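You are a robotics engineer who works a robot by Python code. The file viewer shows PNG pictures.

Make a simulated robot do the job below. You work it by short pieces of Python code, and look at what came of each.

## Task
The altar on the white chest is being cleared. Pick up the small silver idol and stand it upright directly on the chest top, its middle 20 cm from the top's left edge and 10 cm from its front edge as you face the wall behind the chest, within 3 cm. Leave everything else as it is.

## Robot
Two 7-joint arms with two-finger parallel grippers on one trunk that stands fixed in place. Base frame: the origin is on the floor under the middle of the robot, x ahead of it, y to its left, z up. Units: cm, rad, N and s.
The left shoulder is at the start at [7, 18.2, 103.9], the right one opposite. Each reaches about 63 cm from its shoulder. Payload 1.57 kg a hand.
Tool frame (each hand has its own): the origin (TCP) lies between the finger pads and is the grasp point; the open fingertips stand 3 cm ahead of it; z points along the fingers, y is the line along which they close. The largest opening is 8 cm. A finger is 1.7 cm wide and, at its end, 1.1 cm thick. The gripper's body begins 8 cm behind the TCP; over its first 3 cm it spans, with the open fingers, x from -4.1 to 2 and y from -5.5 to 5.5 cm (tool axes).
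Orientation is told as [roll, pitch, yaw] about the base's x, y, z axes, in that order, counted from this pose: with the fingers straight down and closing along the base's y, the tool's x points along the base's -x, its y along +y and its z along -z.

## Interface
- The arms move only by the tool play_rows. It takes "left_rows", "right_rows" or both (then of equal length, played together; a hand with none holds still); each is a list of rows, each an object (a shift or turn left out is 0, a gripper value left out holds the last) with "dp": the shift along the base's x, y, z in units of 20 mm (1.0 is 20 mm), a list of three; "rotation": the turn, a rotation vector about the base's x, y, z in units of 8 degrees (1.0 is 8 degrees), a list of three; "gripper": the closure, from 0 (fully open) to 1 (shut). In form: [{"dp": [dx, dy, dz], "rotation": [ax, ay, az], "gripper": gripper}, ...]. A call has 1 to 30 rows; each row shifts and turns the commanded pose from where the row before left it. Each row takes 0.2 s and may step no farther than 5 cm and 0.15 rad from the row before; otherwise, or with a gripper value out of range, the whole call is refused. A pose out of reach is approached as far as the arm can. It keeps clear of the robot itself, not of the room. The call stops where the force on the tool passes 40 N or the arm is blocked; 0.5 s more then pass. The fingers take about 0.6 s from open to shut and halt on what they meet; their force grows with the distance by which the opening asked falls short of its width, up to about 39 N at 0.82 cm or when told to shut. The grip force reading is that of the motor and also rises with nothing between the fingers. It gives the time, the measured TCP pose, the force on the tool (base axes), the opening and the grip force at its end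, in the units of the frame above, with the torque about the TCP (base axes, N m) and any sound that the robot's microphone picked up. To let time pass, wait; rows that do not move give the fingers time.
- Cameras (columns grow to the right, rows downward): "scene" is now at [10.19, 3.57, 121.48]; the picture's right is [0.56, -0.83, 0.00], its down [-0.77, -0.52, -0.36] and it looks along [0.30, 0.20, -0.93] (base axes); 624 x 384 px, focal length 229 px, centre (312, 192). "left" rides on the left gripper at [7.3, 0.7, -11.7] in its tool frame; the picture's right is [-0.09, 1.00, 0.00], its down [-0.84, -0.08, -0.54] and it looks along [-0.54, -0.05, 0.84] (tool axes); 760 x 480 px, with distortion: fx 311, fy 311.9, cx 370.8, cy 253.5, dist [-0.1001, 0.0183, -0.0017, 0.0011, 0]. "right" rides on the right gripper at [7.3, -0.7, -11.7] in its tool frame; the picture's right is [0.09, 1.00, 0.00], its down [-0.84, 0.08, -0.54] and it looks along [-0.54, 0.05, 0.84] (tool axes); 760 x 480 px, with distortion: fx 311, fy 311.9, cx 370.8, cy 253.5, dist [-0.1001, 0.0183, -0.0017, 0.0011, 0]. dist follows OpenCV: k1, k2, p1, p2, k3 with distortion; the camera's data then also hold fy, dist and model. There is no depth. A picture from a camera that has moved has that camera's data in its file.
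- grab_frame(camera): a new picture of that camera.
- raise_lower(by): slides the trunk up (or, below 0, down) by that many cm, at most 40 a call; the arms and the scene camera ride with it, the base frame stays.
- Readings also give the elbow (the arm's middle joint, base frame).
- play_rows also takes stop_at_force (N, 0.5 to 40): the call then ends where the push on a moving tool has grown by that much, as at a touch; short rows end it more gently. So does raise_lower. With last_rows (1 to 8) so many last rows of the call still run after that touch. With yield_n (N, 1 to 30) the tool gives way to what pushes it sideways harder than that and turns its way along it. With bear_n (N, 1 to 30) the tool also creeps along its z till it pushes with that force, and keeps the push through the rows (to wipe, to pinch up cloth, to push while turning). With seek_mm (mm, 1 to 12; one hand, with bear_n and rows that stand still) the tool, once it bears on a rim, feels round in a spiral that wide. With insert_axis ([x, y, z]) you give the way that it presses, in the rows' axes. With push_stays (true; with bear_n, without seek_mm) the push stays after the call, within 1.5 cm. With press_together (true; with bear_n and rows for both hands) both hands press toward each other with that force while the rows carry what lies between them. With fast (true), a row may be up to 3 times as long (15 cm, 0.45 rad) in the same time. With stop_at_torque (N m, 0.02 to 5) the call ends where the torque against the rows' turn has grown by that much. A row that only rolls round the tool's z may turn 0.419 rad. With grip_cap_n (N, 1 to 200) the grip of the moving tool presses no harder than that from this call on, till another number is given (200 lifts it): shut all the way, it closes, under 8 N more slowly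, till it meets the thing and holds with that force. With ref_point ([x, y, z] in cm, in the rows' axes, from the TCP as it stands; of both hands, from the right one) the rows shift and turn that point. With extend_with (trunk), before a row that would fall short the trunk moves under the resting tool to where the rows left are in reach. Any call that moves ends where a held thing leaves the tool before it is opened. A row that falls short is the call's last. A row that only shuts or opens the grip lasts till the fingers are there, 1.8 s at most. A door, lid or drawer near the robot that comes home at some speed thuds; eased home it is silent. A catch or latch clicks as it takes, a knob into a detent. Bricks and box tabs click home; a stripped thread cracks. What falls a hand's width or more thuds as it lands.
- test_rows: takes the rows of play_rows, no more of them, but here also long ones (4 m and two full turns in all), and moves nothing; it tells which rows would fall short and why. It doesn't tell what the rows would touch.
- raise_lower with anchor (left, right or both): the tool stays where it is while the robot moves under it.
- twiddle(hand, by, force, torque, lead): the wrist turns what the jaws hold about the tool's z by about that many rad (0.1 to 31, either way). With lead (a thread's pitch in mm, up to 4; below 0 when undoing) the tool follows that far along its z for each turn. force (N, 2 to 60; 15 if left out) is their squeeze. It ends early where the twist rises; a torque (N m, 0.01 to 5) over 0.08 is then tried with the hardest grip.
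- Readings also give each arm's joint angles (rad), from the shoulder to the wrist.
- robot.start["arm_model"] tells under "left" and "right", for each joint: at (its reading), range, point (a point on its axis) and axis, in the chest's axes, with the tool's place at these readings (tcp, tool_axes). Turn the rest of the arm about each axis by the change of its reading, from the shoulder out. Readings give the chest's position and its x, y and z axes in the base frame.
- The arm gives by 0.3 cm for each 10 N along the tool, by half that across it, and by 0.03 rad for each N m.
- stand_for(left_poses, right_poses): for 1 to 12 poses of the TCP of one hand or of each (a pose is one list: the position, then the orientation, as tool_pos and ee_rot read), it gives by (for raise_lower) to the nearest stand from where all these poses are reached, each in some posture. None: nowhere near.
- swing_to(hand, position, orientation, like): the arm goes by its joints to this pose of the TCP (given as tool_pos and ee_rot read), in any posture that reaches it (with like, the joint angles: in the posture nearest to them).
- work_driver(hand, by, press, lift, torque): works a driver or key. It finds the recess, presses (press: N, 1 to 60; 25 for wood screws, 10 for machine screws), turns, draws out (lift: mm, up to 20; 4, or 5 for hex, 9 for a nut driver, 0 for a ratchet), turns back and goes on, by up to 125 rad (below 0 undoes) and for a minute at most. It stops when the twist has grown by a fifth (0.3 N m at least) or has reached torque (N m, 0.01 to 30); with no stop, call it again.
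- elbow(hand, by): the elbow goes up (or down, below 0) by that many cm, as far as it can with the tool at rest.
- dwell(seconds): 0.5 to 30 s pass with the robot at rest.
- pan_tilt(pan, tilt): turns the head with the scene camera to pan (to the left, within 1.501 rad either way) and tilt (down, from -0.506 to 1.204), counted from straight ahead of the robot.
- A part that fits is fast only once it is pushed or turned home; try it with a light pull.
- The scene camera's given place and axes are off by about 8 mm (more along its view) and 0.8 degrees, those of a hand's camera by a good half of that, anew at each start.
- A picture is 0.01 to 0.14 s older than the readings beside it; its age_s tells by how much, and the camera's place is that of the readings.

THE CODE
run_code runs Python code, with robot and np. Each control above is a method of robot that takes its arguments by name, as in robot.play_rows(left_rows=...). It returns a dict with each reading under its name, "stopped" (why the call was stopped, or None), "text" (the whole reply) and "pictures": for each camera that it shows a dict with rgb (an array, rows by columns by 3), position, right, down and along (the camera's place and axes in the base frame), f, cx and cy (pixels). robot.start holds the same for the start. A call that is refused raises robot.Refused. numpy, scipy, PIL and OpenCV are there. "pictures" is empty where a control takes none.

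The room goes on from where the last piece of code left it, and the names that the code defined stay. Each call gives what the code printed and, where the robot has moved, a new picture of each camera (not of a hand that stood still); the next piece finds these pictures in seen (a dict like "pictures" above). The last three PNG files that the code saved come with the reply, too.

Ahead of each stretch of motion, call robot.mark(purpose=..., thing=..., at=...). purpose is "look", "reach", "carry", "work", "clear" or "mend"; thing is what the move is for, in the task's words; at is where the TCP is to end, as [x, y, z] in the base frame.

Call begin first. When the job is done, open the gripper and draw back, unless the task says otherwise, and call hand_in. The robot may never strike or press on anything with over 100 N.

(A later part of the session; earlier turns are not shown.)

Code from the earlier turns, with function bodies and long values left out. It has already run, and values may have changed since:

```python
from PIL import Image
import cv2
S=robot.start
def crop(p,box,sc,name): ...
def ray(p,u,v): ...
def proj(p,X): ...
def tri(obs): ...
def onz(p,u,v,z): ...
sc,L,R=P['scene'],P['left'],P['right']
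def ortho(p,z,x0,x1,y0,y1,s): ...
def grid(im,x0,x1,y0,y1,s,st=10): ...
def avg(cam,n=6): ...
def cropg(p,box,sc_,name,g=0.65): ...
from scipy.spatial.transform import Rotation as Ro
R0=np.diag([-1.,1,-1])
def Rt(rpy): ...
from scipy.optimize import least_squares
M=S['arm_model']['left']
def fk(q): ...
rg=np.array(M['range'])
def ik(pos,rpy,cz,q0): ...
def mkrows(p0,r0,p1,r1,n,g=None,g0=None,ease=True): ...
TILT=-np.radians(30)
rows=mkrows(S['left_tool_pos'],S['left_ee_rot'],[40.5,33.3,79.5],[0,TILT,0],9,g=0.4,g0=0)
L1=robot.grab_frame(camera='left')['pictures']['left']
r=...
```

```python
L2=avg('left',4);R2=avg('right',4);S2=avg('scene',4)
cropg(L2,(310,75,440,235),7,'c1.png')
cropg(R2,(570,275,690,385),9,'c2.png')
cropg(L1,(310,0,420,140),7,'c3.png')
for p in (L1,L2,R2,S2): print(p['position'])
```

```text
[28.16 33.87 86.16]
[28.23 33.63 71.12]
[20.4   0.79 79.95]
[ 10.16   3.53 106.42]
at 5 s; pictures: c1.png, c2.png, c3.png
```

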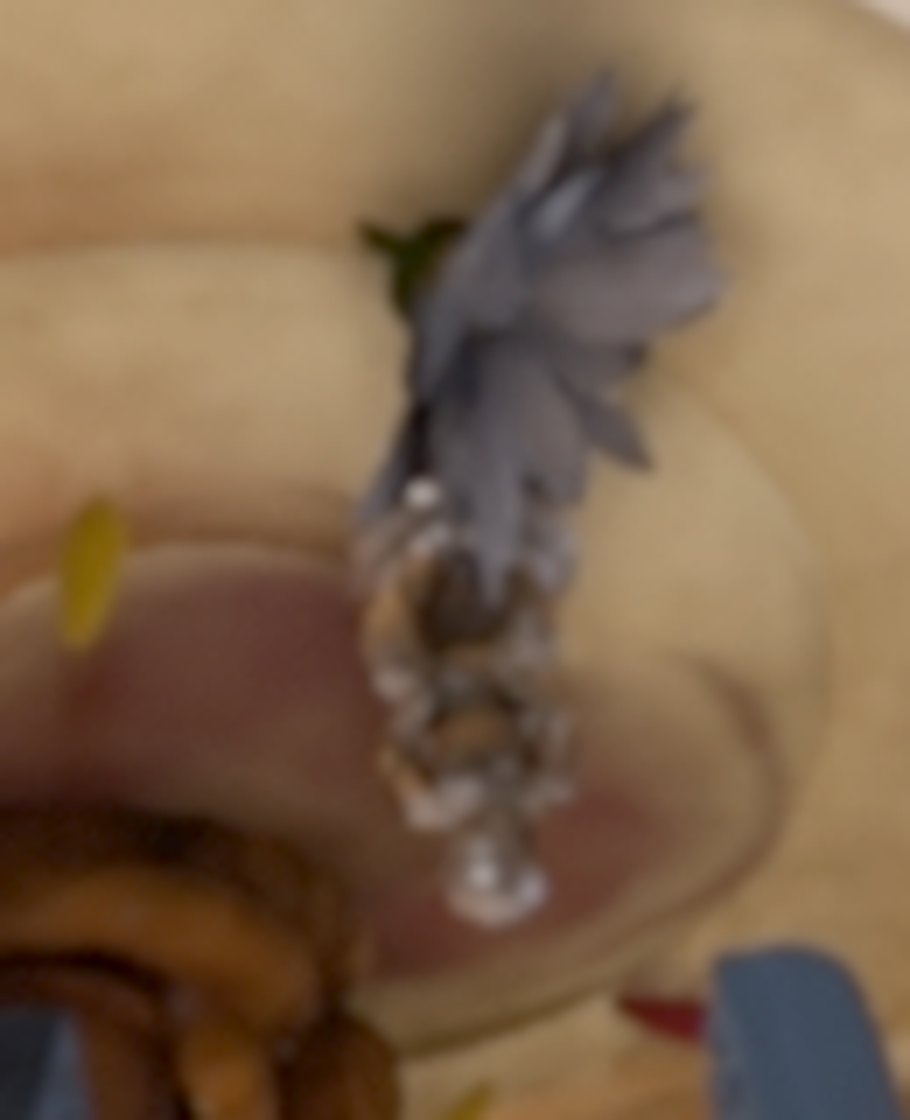

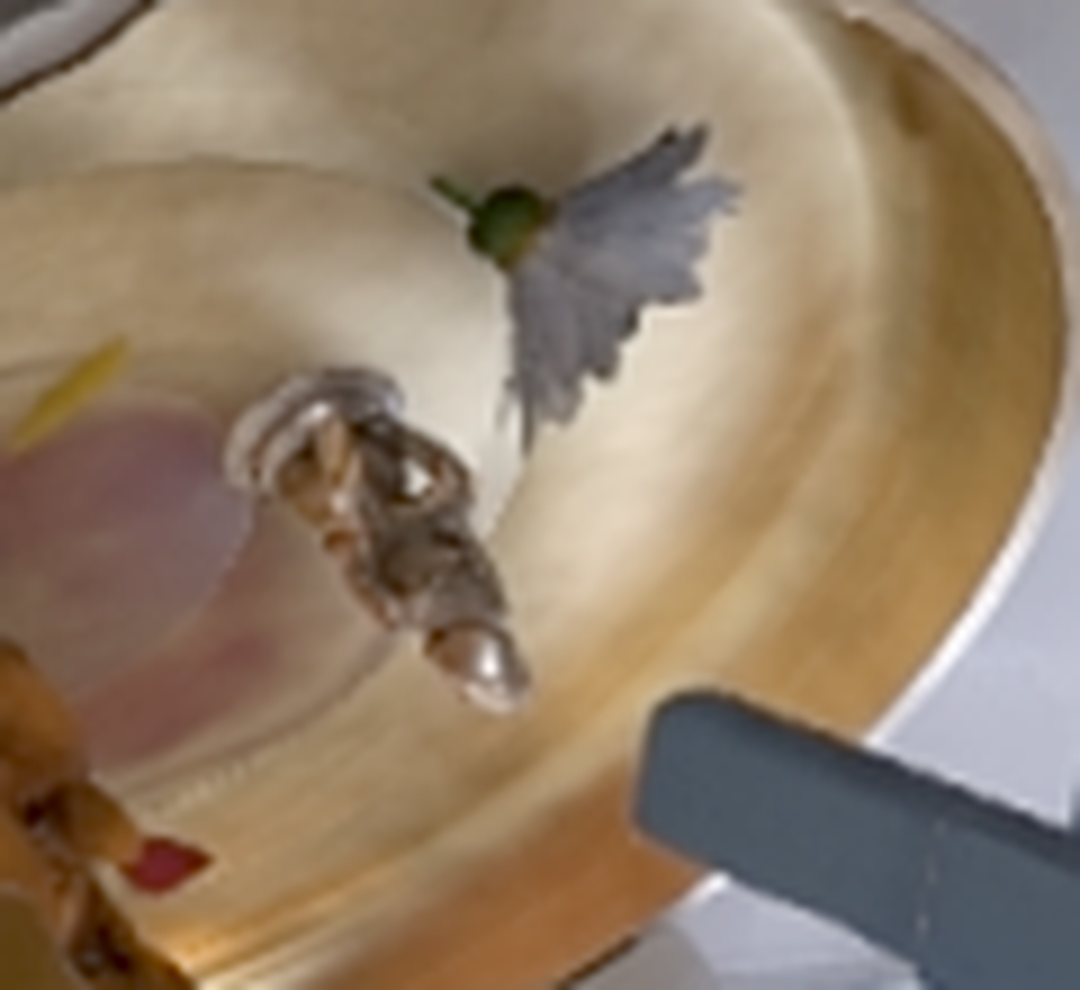

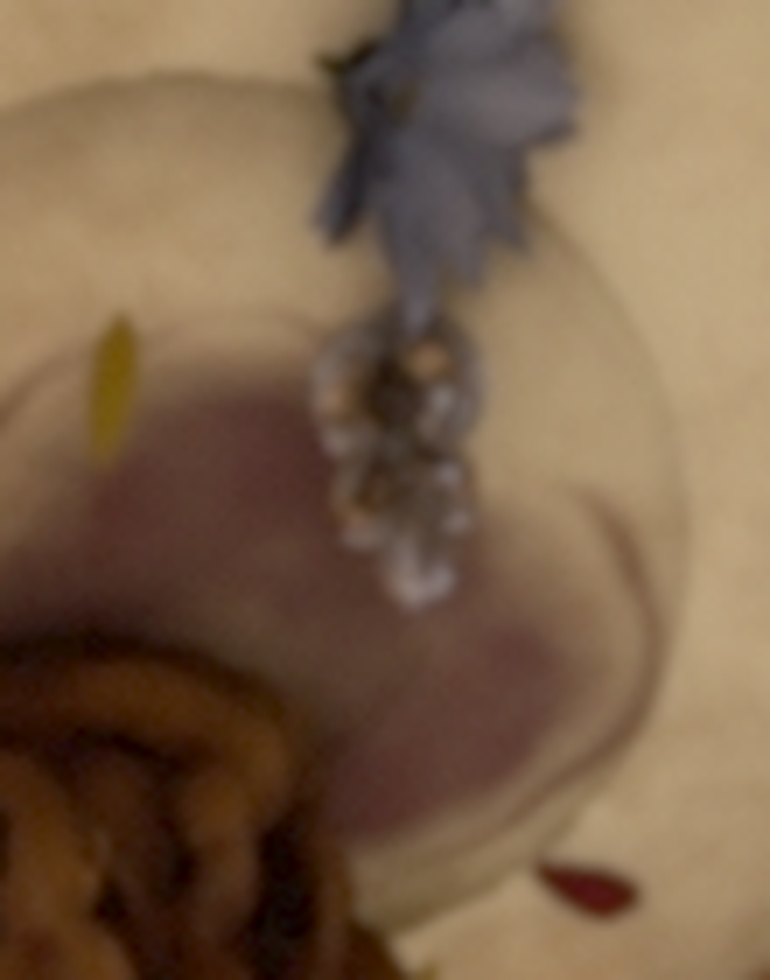

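```python
l2=lambda u,v:(L2,310+u/7-.5,75+v/7-.5)
r2=lambda u,v:(R2,570+u/9-.5,275+v/9-.5)
l1=lambda u,v:(L1,310+u/7-.5,v/7-.5)
r0=lambda u,v:(R,530+u/14-.5,220+v/14-.5)
l0=lambda u,v:(L,330+u/12-.5,220+v/12-.5)
print('head all',tri([l2(495,880),r2(485,668),l1(417,572),r0(503,780),l0(378,818)]))
print('head L only',tri([l2(495,880),l1(417,572),l0(378,818)]))
print('head L2R2',tri([l2(495,880),r2(485,668)]))
print('foot',tri([l2(465,550),r2(315,435),l1(397,385),r0(340,560),l0(372,555)]))
print('yellow petal',tri([l2(92,572),r2(75,392),l1(113,390),r0(35,482)]), tri([l2(92,572),l1(113,390)]))
print('red petal',tri([r2(165,865),l1(592,890),(R,440+532/5-.5,180+625/5-.5),(L,230+782/5-.5,180+682/5-.5)]))
print('stem',tri([l2(362,228),r2(432,180),l1(320,62),r0(440,212)]))
print('flower tip',tri([l2(490,600),r2(527,455),l1(415,320),r0(553,510)]))
print('shoulder mid',tri([l2(485,790),r2(445,595),l1(405,520)]))
tp=np.array(r['left_tool_pos']);Rm=Rt(r['left_ee_rot'])
for sy in (-1,1):
  for sx in (-1,1):
    X=tp+Rm@[sx*0.85,sy*2.47,3];print(sx,sy,X.round(2),((proj(L2,X)[0]+.5-[310,75])*7).round(),((proj(R2,X)[0]+.5-[570,275])*9).round())
cropg(S2,(125,30,235,130),8,'c1.png')
cropg(R2,(330,70,430,140),8,'c2.png')
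cropg(L2,(280,190,460,300),5,'c3.png')
```

```text
head all (array([46.19, 33.6 , 57.35]), [0.18, 0.51, 0.54, 0.37, 0.12])
head L only (array([46.89, 33.54, 56.98]), [0.05, 0.16, 0.2])
head L2R2 (array([46.02, 33.53, 57.27]), [0.34, 0.34])
foot (array([45.83, 33.52, 53.21]), [0.06, 0.42, 0.51, 0.29, 0.09])
yellow petal (array([45.34, 29.39, 53.18]), [0.28, 0.51, 0.6, 0.43]) (array([46.37, 29.18, 52.53]), [0.02, 0.02])
red petal (array([55.57, 36.31, 53.19]), [0.41, 0.56, 0.21, 0.05])
stem (array([41.36, 32.89, 53.07]), [0.33, 0.52, 0.52, 0.39])
flower tip (array([43.59, 33.81, 55.83]), [0.32, 0.41, 0.45, 0.41])
shoulder mid (array([46.2 , 33.55, 56.18]), [0.16, 0.63, 0.48])
-1 -1 [42.58 30.84 62.54] [ 161. 1146.] [748. 853.]
1 -1 [41.1  30.84 61.7 ] [124. 945.] [773. 704.]
-1 1 [42.56 35.78 62.55] [ 802. 1094.] [1112.  855.]
1 1 [41.09 35.78 61.71] [802. 887.] [1137.  710.]
at 5 s; pictures: c1.png, c2.png, c3.png
```

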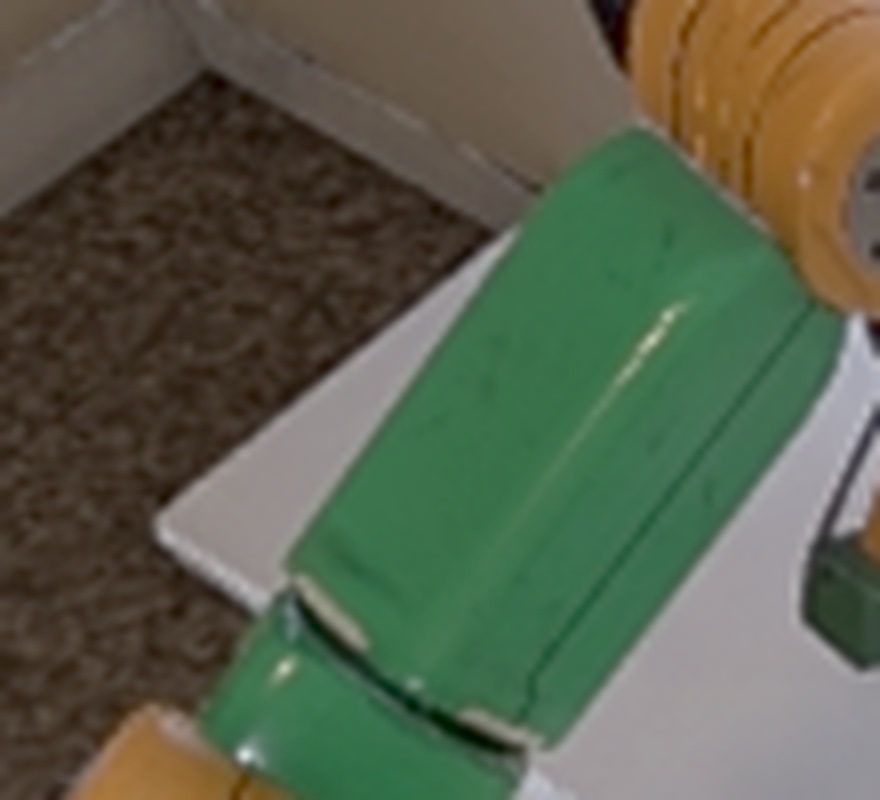

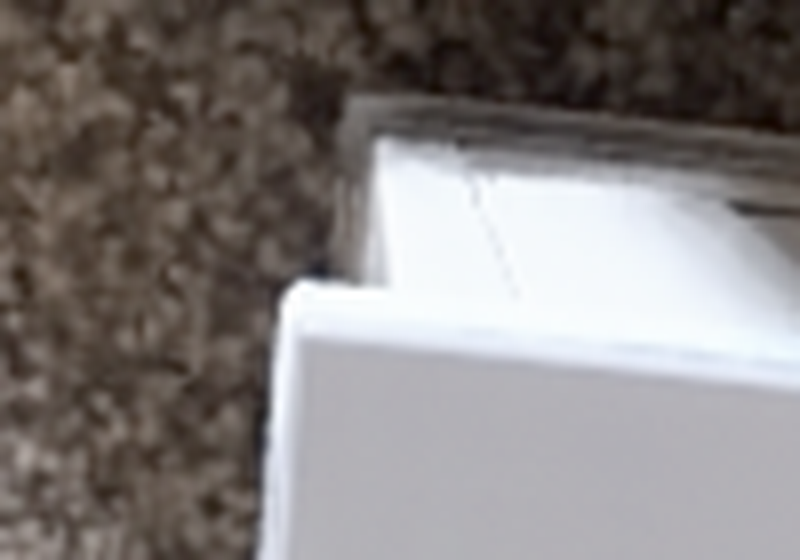

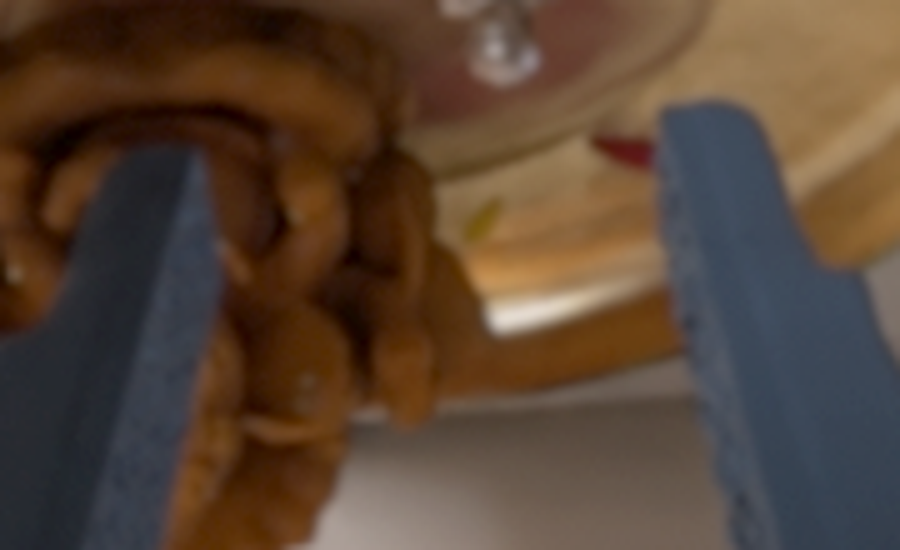

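```python
V={'L':L,'L1':L1,'L2':L2,'R':R,'R2':R2,'sc':sc,'S2':S2}
cand=[('FL','L',728,71),('FL','S2',144,95),('FR','R',369,93),('FR','L',77,136),('FR','R2',366,111),('FR','S2',355,237),
('BR','R',351,347),('BR','L1',206,212),('BR','L2',189,285),
('lbBR','R',602,327),('lbBR','L1',501,145),('lbBR','L2',531,226),('lbBR','R2',649,388),('lbBR','sc',286,91),('lbBR','S2',281,57),
('lbBL','L',654,294),('lbBL','L1',697,112),('lbBL','R',724,316),
('lbTR','L1',545,278),('lbTR','L2',586,408),('lbTR','R',677,427),('lbTR','sc',279,35),('f','L',290,228),('f','L',441,218),('f','R',299,210),('f','R',450,228),('f','R',707,232),('f','S2',298,102),('f','sc',263,141),('f','sc',236,126)]
def montage(cand,name,h=12,s=8,cols=6):
    T=[]
    for n,v,u,w in cand:
        im=Image.fromarray((255*(V[v]['rgb']/255.)**0.7).astype(np.uint8)).crop((u-h,w-h,u+h+1,w+h+1)).resize(((2*h+1)*s,)*2,Image.BICUBIC)
        a=np.array(im);c=int((h+.5)*s);cv2.circle(a,(c,c),2,(255,0,0),-1);cv2.putText(a,f'{n} {v} {u},{w}',(3,14),0,0.45,(0,255,0),1);a[-2:]=0;a[:,-2:]=0;T.append(a)
    while len(T)%cols:T.append(T[0]*0)
    Image.fromarray(np.vstack([np.hstack(T[i:i+cols]) for i in range(0,len(T),cols)])).save(name)
montage(cand,'c1.png')
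```

```text
at 5 s; pictures: c1.png
```

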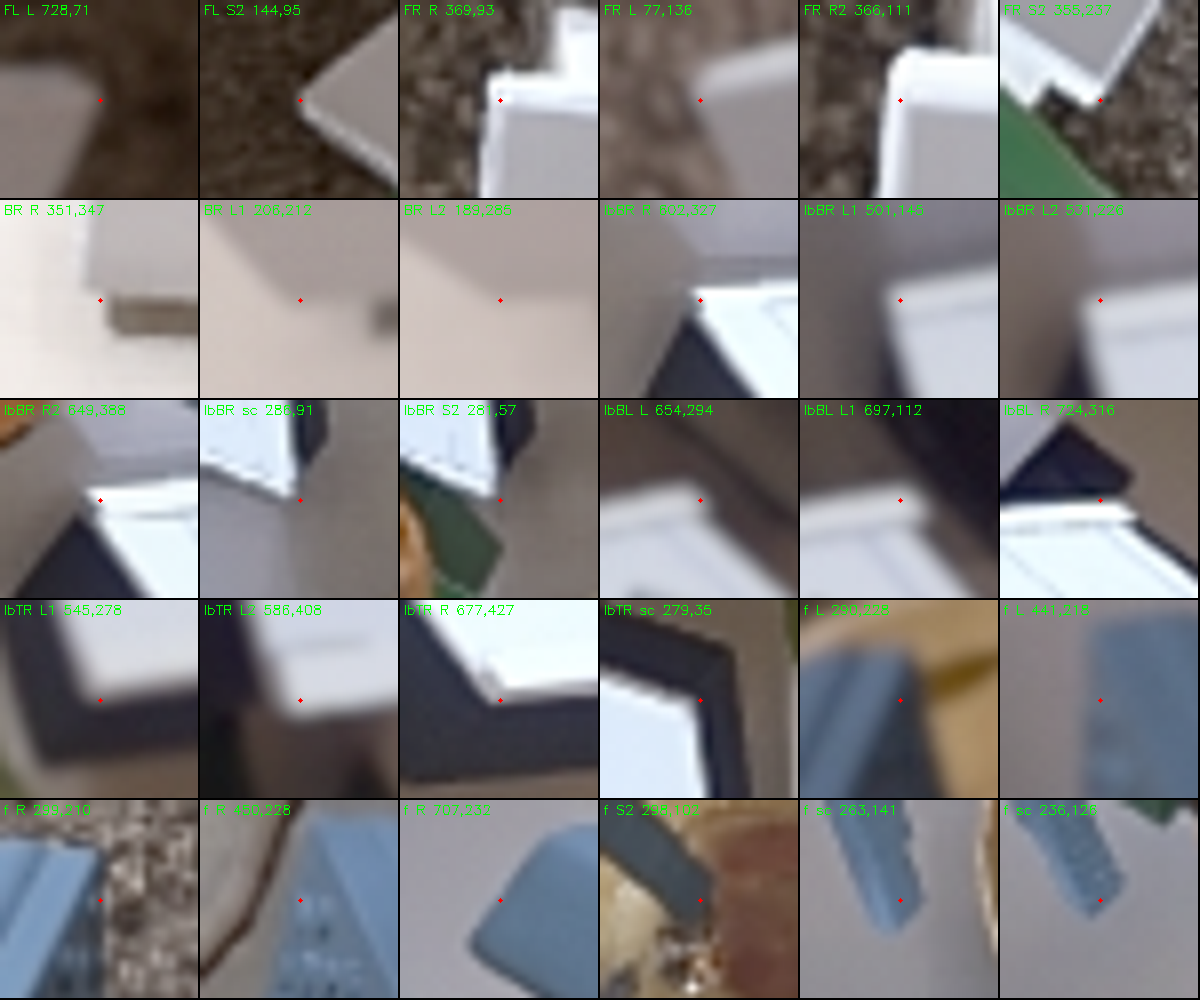

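```python
cam_of=lambda p:0 if any(p is V[k] for k in V if k[0]=='L') else (1 if any(p is V[k] for k in V if k[0]=='R') else 2)
F={'FL':[(L,728,70),(S2,144.3,94.7)],
'FR':[(R,368,93.3),(L,76.5,135),(R2,365,111),(S2,355,236.3)],
'BR':[(R,349,346.3),(L1,204.5,212.3),(L2,188.5,285.5)],
'lbBR':[(R,600.7,325.7),(L1,499.3,143.5),(L2,528.7,225.5),(R2,647.3,386.8),(sc,285.5,91),(S2,280.7,57)],
'lbBL':[(L,653,291.7),(L1,698,110),(R,725.5,316)],
'lbTR':[(L1,544,278.3),(L2,584.5,410.3),(R,676.5,427.7),(sc,278.5,35.3)],
'head':[l2(495,880),r2(485,668),l1(417,572),r0(503,780),l0(378,818)],
'foot':[l2(465,550),r2(315,435),l1(397,385),r0(340,560),l0(372,555)],
'yp':[l2(92,572),r2(75,392),l1(113,390),r0(35,482),(L,230+503/5-.5,180+425/5-.5)],
'rp':[r2(165,865),l1(592,890),(R,440+532/5-.5,180+625/5-.5),(L,230+782/5-.5,180+682/5-.5),(sc,280+414/14-.5,105+172/14-.5)],
'stem':[l2(362,228),r2(432,180),l1(320,62),r0(440,212)],
'ftip':[l2(490,600),r2(527,455),l1(415,320),r0(553,510)],
'should':[l2(485,790),r2(445,595),l1(405,520)]}
def tip(rd,h,y): return np.array(rd[h+'_tool_pos'])+Rt(rd[h+'_ee_rot'])@[0,y,3]
rB=robot.grab_frame(camera='left');print(rB['text'][:200])
if 'left_tool_pos' not in rB: rB=r
K_=[(L,294.3,235,tip(S,'left',-4)),(L,439.3,221.2,tip(S,'left',4)),(L2,322.3,232.5,tip(rB,'left',-2.47)),(L2,412,223.5,tip(rB,'left',2.47)),
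(R,448.7,230.7,tip(S,'right',4)),(R,299.6,217.3,tip(S,'right',-4)),r2(645,762)+(tip(rB,'left',-3.5),),(R,707.5,230.7,tip(S,'left',-5.05)),
(sc,262,143,tip(S,'left',-4.55)),(sc,235.5,125.5,tip(S,'left',4.55))]
def corr(p,c):
    A=np.stack([p['right'],p['down'],p['along']],1);q=dict(p)
    q['position']=p['position']+A@c[:3];A2=A@Ro.from_rotvec(c[3:]).as_matrix()
    q['right'],q['down'],q['along']=A2.T;return q
names=list(F)
def res(x):
    C=x[:18].reshape(3,6);X=x[18:].reshape(-1,3);o=[]
    for n,Xi in zip(names,X):
        w=0.3 if n=='should' else 1
        for p,u,v in F[n]: o+=list(w*(proj(corr(p,C[cam_of(p)]),Xi)[0]-[u,v]))
    for p,u,v,Xi in K_: o+=list((proj(corr(p,C[cam_of(p)]),Xi)[0]-[u,v])/1.5)
    o+=list((C/np.array([[.4]*3+[.008]*3]*2+[[.8]*3+[.014]*3])).ravel())
    o+=[(X[0,2]-X[1,2])/.1,(X[2,2]-X[1,2])/.1]
    return np.array(o)
x0=np.r_[np.zeros(18),np.concatenate([tri(F[n])[0] for n in names])]
s=least_squares(res,x0);C=s.x[:18].reshape(3,6)
print(C.round(3),np.sqrt((s.fun**2).mean()),abs(s.fun).max())
for n,Xi in zip(names,s.x[18:].reshape(-1,3)):print(n,Xi.round(2))
print(s.fun[-40:-20].round(1))
```

```text
taken
[[ 3.640e-01 -4.530e-01 -8.790e-01 -1.000e-03  6.000e-03  3.000e-03]
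 [-2.600e-02 -1.870e-01 -5.430e-01 -5.000e-03 -6.000e-03 -3.000e-03]
 [ 2.410e-01  4.440e-01 -1.036e+00  6.000e-03 -1.000e-02 -1.500e-02]] 0.6242381748538491 2.1984749690281222
FL [24.12 78.88 50.75]
FR [24.21  0.4  50.75]
BR [72.88  0.48 50.76]
lbBR [62.31 53.35 50.89]
lbBL [58.22 83.7  50.43]
lbTR [63.05 53.68 72.99]
head [46.34 34.17 56.77]
foot [45.97 34.13 52.4 ]
yp [45.45 29.82 52.52]
rp [56.07 37.02 52.48]
stem [41.34 33.41 52.39]
ftip [43.64 34.37 55.23]
should [46.14 34.13 55.7 ]
[ 0.6 -1.2 -1.3 -0.1  0.7  0.7  0.4  1.7 -1.3 -1.2  0.6 -0.4  1.2  0.9
  0.4 -1.   0.3  0.1  0.   0.4]
at 5 s; pictures: none, as the robot has not moved
```

```python
G=[45.2,34.05,56.7]
robot.mark(purpose='reach',thing='small silver idol',at=G)
rows=mkrows(r['left_tool_pos'],r['left_ee_rot'],G,[0,TILT,0],10,g=0.45,g0=0.4)
r=robot.play_rows(left_rows=rows,stop_at_force=4);print(r['stopped'],r['text'][:330])
L3=avg('left',3);R3=avg('right',3);V.update(L3=L3,R3=R3);r3=r
cropg(L3,(280,140,460,310),6,'c1.png')
cropg(R3,(570,275,690,385),9,'c2.png')
```

```text
None t: 9.6
left_tool_pos: [45.36, 34.09, 56.51]
left_ee_rot: [-0.004, -0.526, 0.004]
left_ft_force: [0.1, -0.5, -0.4]
left_moment: [-0.04, 0.01, 0.0]
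left_grip_width: 4.29
left_grip_force: 0.0
left_joint angles: [0.318, 0.714, -0.113, 1.426, 0.728, -1.175, -0.01]
left_elbow: [14.17, 32.24, 73.73]
right_tool_pos: [27.89, 1.52, 68.25]
at 10 s; pictures: scene, left, c1.png, c2.png
```

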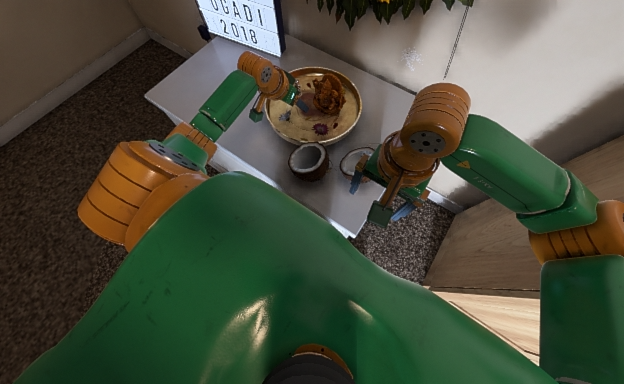

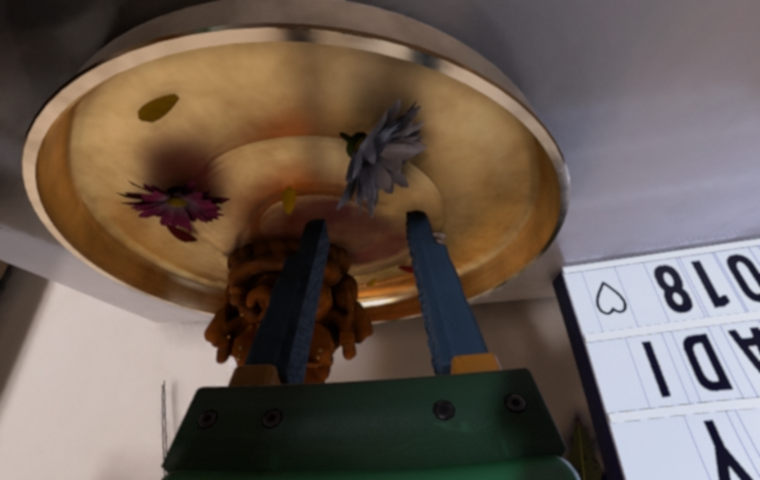

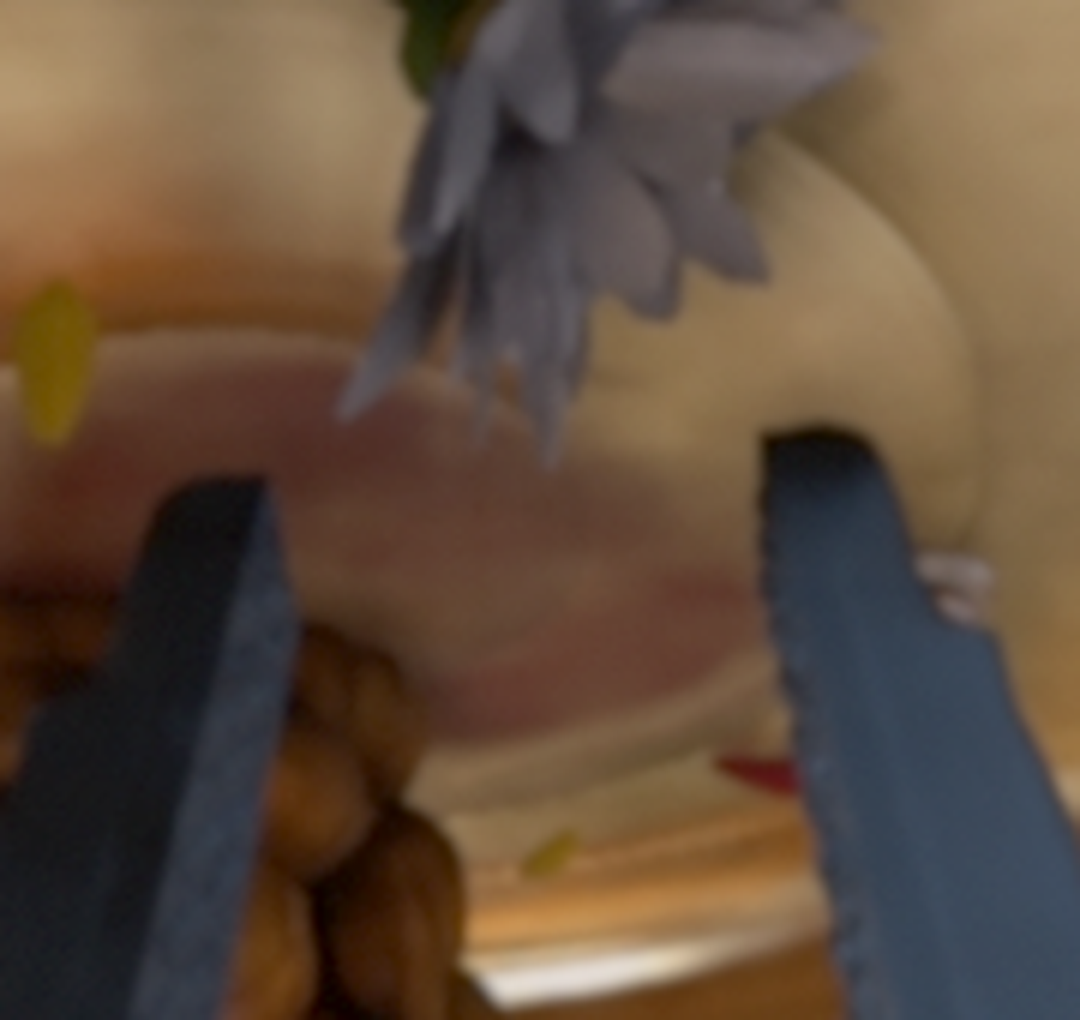

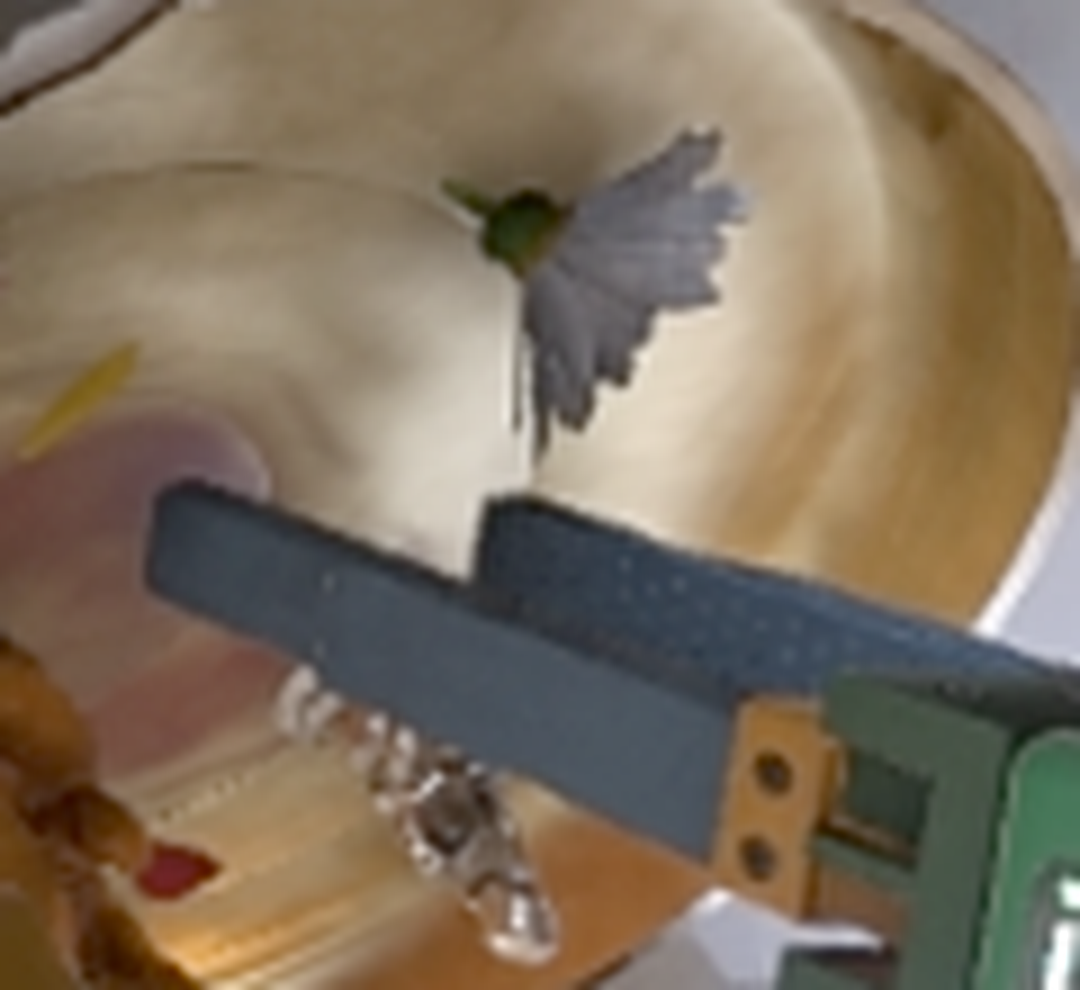

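```python
print(r['text'])
L4=avg('left',3);R4=avg('right',3);S4=avg('scene',3);V.update(L4=L4,R4=R4,S4=S4)
cc=lambda p:corr(p,C[cam_of(p)])
for z in (52.4,52.8):
    print('foot',onz(cc(R3),570+365/9-.5,275+700/9-.5,z),'foot edge L',onz(cc(L3),280+992/6-.5,140+575/6-.5,z))
print('head',onz(cc(R3),570+518/9-.5,275+918/9-.5,56.8))
cropg(L4,(380,180,480,300),8,'c1.png')
cropg(R4,(570,310,690,410),9,'c2.png')
cropg(S4,(255,55,370,155),9,'c3.png')
```

```text
t: 9.6
left_tool_pos: [45.36, 34.09, 56.51]
left_ee_rot: [-0.004, -0.526, 0.004]
left_ft_force: [0.1, -0.5, -0.4]
left_moment: [-0.04, 0.01, 0.0]
left_grip_width: 4.29
left_grip_force: 0.0
left_joint angles: [0.318, 0.714, -0.113, 1.426, 0.728, -1.175, -0.01]
left_elbow: [14.17, 32.24, 73.73]
right_tool_pos: [27.89, 1.52, 68.25]
right_ee_rot: [-0.001, 0.001, 0.0]
right_ft_force: [0.0, 0.6, -0.2]
right_moment: [-0.02, 0.01, 0.0]
right_grip_width: 8.01
right_grip_force: 0.0
right_joint angles: [1.302, 0.094, -1.304, 1.878, -1.763, 1.876, -1.422]
right_elbow: [28.41, -18.14, 83.6]
left joints allow a turn about the tool's z of: [3.316, -4.887]
trunk travel left (down, up): [-52.7, 41.3]
chest position: [0.22, 0.04, 88.93]
chest axes: [[1.0, 0.0, -0.0024], [0.0, 1.0, -0.0016], [0.0024, 0.0016, 1.0]]
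head pan, tilt: [0.595, 1.201]
foot [51.99594863 38.53685788 52.4       ] foot edge L [51.08325003 39.30472476 52.4       ]
foot [51.53832099 37.99476928 52.8       ] foot edge L [50.36851037 39.14592818 52.8       ]
head [51.71202066 38.07572189 56.8       ]
at 10 s; pictures: c1.png, c2.png, c3.png
```

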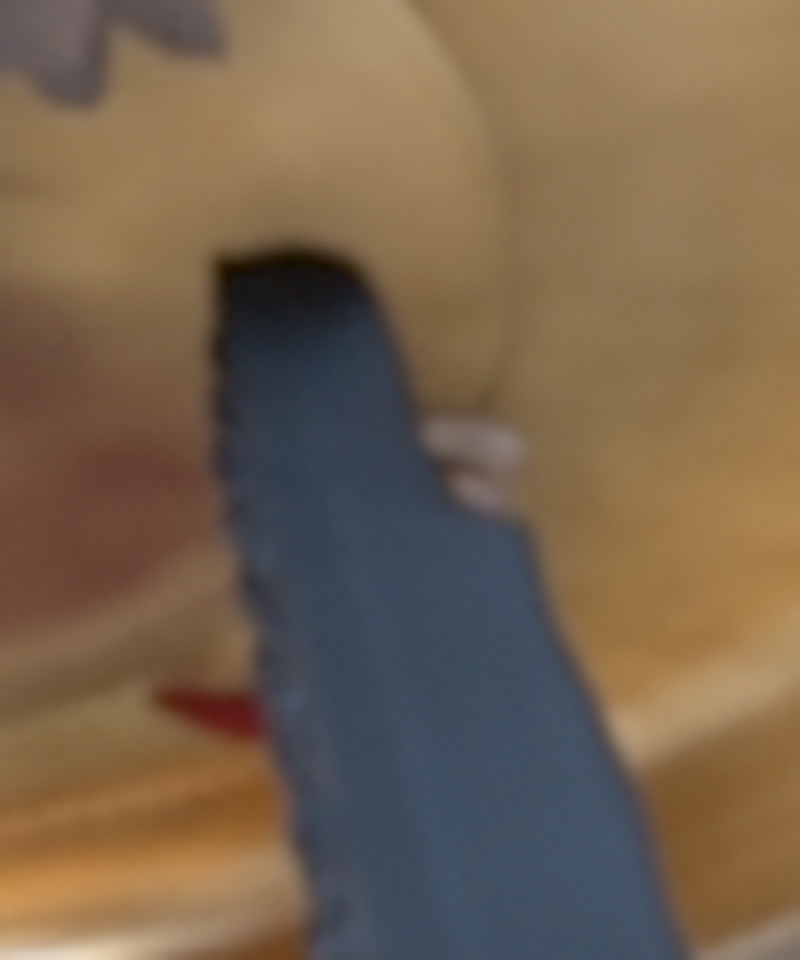

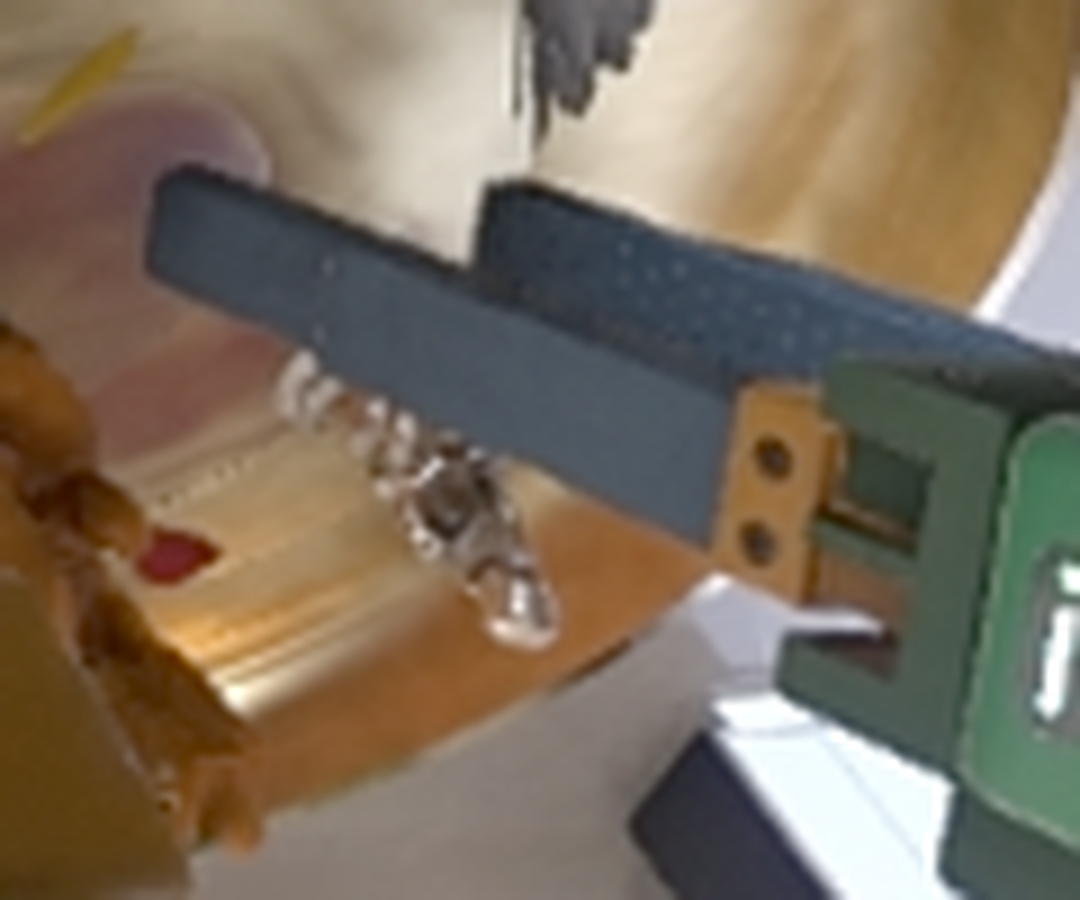

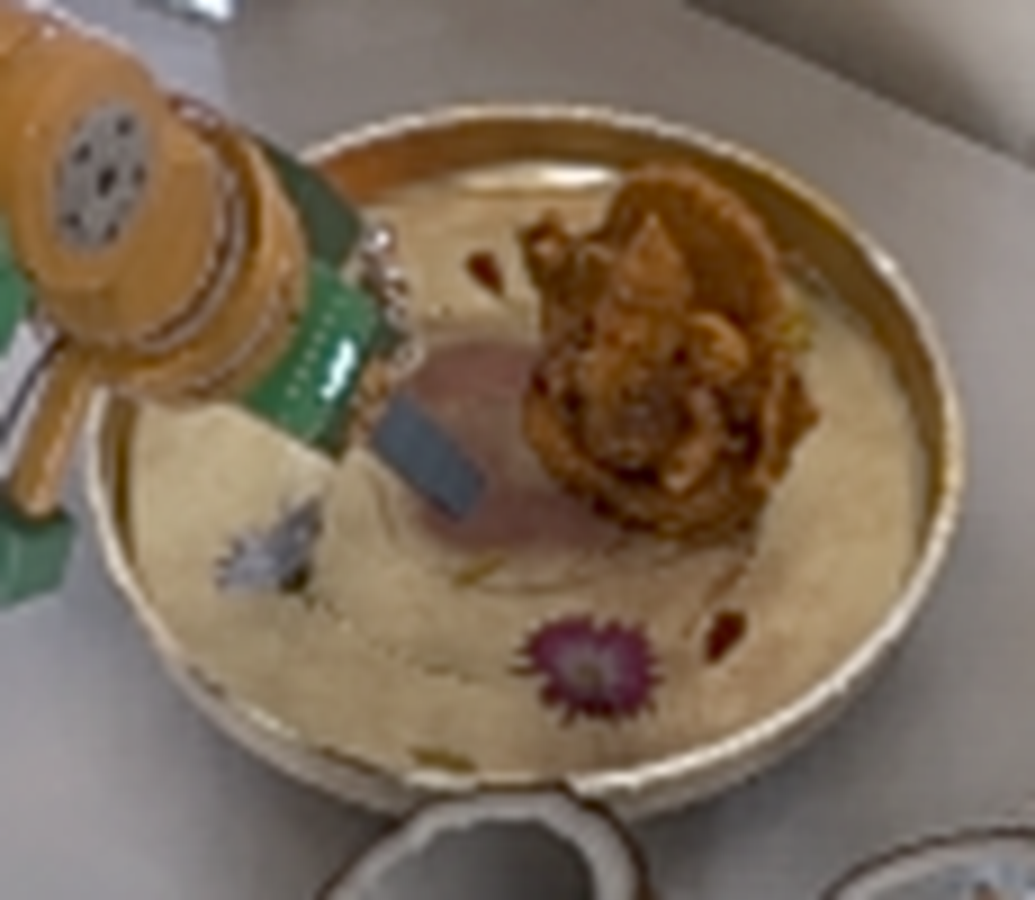

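```python
s4=lambda u,v:(cc(S4),255+u/9-.5,55+v/9-.5)
r4=lambda u,v:(cc(R4),570+u/9-.5,310+v/9-.5)
print('head',tri([s4(378,245),r4(518,603)]))
print('brown hand',tri([s4(548,243),r4(228,815),(cc(L3),349,352),(cc(L2),361,270)]))
print('brown elbow',tri([(cc(L3),372,330),(cc(L2),377,257),(cc(L1),371,142)]))
print('brown base', [onz(cc(S4),255+u/9,55+v/9,52.6).round(1) for u,v in ((522,400),(530,450),(570,500),(540,350))])
print('rim',[onz(cc(L2),u,v,55.5).round(1) for u,v in ((508,160),(497,210),(490,115),(450,75),(350,48))])
rows=mkrows(r['left_tool_pos'],r['left_ee_rot'],[46.2,38.1,57.6],[0,TILT,0],6)+mkrows([46.2,38.1,57.6],[0,TILT,0],[50.9,38.1,56.6],[0,TILT,0],6)
print(robot.test_rows(left_rows=rows)['text'])
print(ik([50.9,38.1,56.6],[0,TILT,0],88.93,np.array(r['left_joint angles'])))
```

```text
head (array([51.46, 37.92, 56.89]), [0.1, 0.1])
brown hand (array([52.59, 32.04, 59.54]), [0.29, 0.19, 0.23, 0.11])
brown elbow (array([53.17, 33.7 , 58.13]), [0.09, 0.26, 0.17])
brown base [array([52. , 32.6, 52.6]), array([50.4, 31.1, 52.6]), array([49.5, 28.8, 52.6]), array([54.2, 33.3, 52.6])]
rim [array([44.5, 43.7, 55.5]), array([51. , 44.7, 55.5]), array([40.4, 41.3, 55.5]), array([37.5, 38.4, 55.5]), array([35.6, 33.3, 55.5])]
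every row is in reach
(array([ 0.83844969,  0.57977258, -0.18933248,  0.61073956,  0.73979765,
       -1.01047713, -0.43708346]), np.float64(0.0010449709494920116), array([22.18798245, 29.87283313, 78.26914736]))
at 10 s; pictures: scene
```

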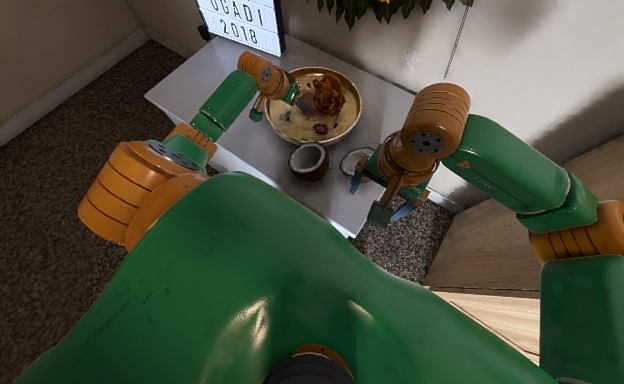

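```python
robot.mark(purpose='mend',thing='small silver idol',at=[46.2,38.0,57.4])
rows=mkrows(G,[0,TILT,0],[46.1,38.0,57.5],[0,TILT,0],6)
r=robot.play_rows(left_rows=rows,stop_at_force=4);print(r['stopped'],r['text'][:330])
L5=avg('left',3);R5=avg('right',3);V.update(L5=L5,R5=R5);r5=r
cropg(L5,(280,140,460,310),6,'c1.png')
cropg(R5,(570,310,690,410),9,'c2.png')
```

```text
None t: 11.8
left_tool_pos: [46.19, 37.96, 57.21]
left_ee_rot: [-0.007, -0.527, 0.001]
left_ft_force: [0.2, 0.3, 0.3]
left_moment: [0.02, -0.02, 0.01]
left_grip_width: 4.29
left_grip_force: 0.1
left_joint angles: [0.428, 0.756, -0.099, 1.215, 0.826, -1.148, -0.188]
left_elbow: [15.78, 32.84, 75.22]
right_tool_pos: [27.89, 1.52, 68.25
at 12 s; pictures: scene, left, c1.png, c2.png
```

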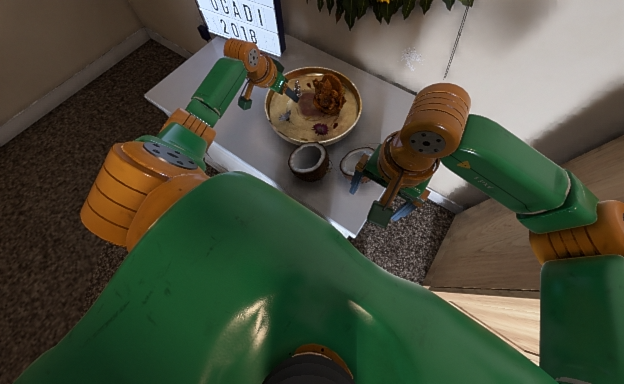

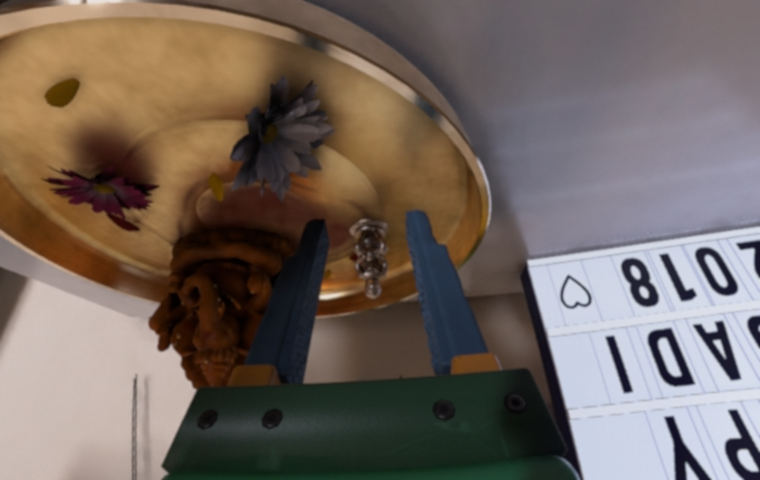

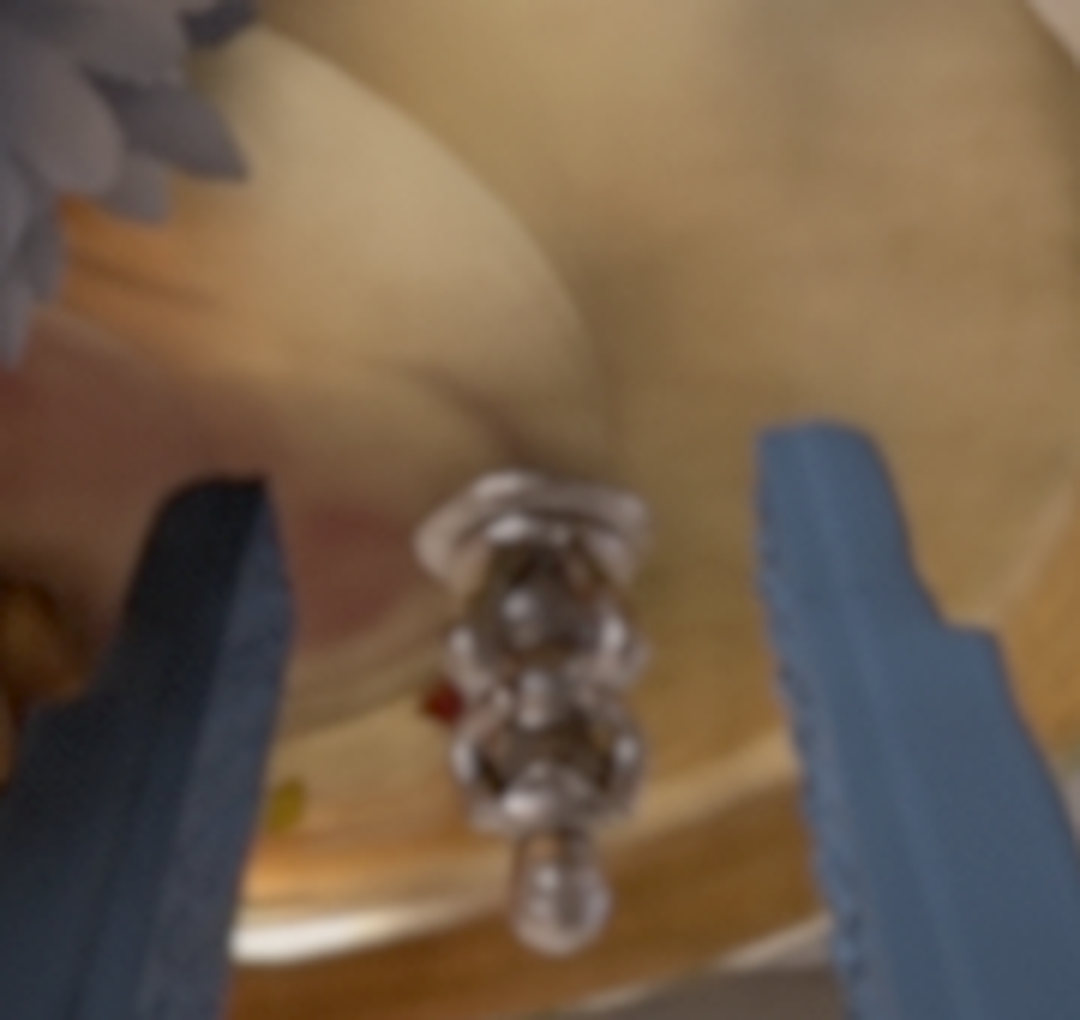

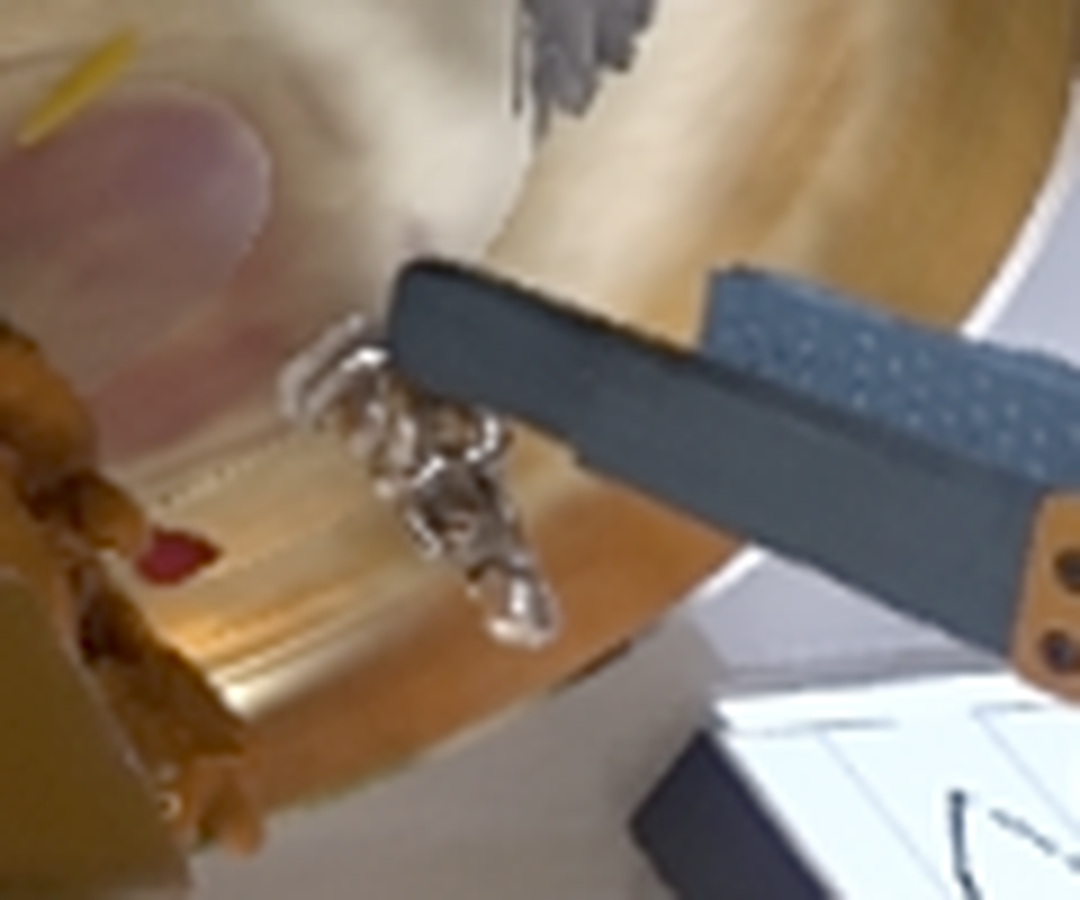

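```python
l5=lambda u,v:(L5,280+u/6-.5,140+v/6-.5)
l3=lambda u,v:(L3,280+u/6-.5,140+v/6-.5)
q5=lambda u,v:(R5,570+u/9-.5,310+v/9-.5)
F['head2']=[l5(560,897),q5(517,603),(S4,255+378/9-.5,55+245/9-.5)]
F['foot2']=[l5(533,530),q5(362,372)]
F['yp']+=[l3(56,365),(L5,217,187),q5(80,88)]
F['stem']+=[(L3,340,133)]
F['lbBR']+=[(L3,562,266.5),(L5,527.5,260)]
K_+=[q5(393,328)+(tip(r5,'left',-3.2),),q5(707,325)+(tip(r5,'left',2.145),),(R4,570+151/9-.5,310+228/9-.5,tip(r3,'left',-3.2)),(R4,570+478/9-.5,310+237/9-.5,tip(r3,'left',2.145))]
def solve():
    global names,C,s,XX
    names=list(F);x0=np.r_[C.ravel(),np.concatenate([tri(F[n])[0] for n in names])]
    s=least_squares(res,x0);C=s.x[:18].reshape(3,6)
    print(C.round(3).tolist(),np.sqrt((s.fun**2).mean()),abs(s.fun).max())
    XX=dict(zip(names,s.x[18:].reshape(-1,3)))
    for n in names:print(n,XX[n].round(2))
solve()
```

```text
[[0.281, -0.524, -0.857, -0.004, 0.01, 0.005], [-0.069, -0.252, -0.409, -0.008, -0.004, -0.003], [0.296, 0.522, -1.057, 0.009, -0.01, -0.016]] 0.7113289090599619 2.1413239467897367
FL [24.2  79.35 50.54]
FR [24.31  0.43 50.54]
BR [73.19  0.51 50.57]
lbBR [62.48 53.65 50.9 ]
lbBL [58.45 84.17 50.36]
lbTR [63.06 53.74 73.08]
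head [46.41 34.22 56.72]
foot [46.07 34.19 52.34]
yp [45.68 29.96 52.39]
rp [56.2  37.13 52.42]
stem [41.45 33.5  52.31]
ftip [43.71 34.42 55.18]
should [46.21 34.18 55.64]
head2 [51.74 38.12 56.79]
foot2 [51.43 38.07 52.46]
at 12 s; pictures: none, as the robot has not moved
```

```python
G=[50.55,38.08,56.45]
robot.mark(purpose='reach',thing='small silver idol',at=G)
rows=mkrows(r['left_tool_pos'],[0,TILT,0],G,[0,TILT,0],7)
r=robot.play_rows(left_rows=rows,stop_at_force=4);print(r['stopped'],r['text'][:330])
L6=avg('left',2);R6=avg('right',2);V.update(L6=L6,R6=R6);r6=r
cropg(L6,(280,160,460,340),6,'c1.png')
cropg(R6,(570,310,690,410),9,'c2.png')
```

```text
None t: 14.1
left_tool_pos: [50.66, 38.2, 56.41]
left_ee_rot: [-0.007, -0.527, -0.001]
left_ft_force: [0.0, -0.2, 0.5]
left_moment: [0.02, 0.03, -0.02]
left_grip_width: 4.29
left_grip_force: 0.1
left_joint angles: [0.777, 0.614, -0.208, 0.717, 0.775, -1.031, -0.387]
left_elbow: [21.3, 30.39, 77.16]
right_tool_pos: [27.9, 1.52, 68.25]
at 14 s; pictures: scene, left, c1.png, c2.png
```

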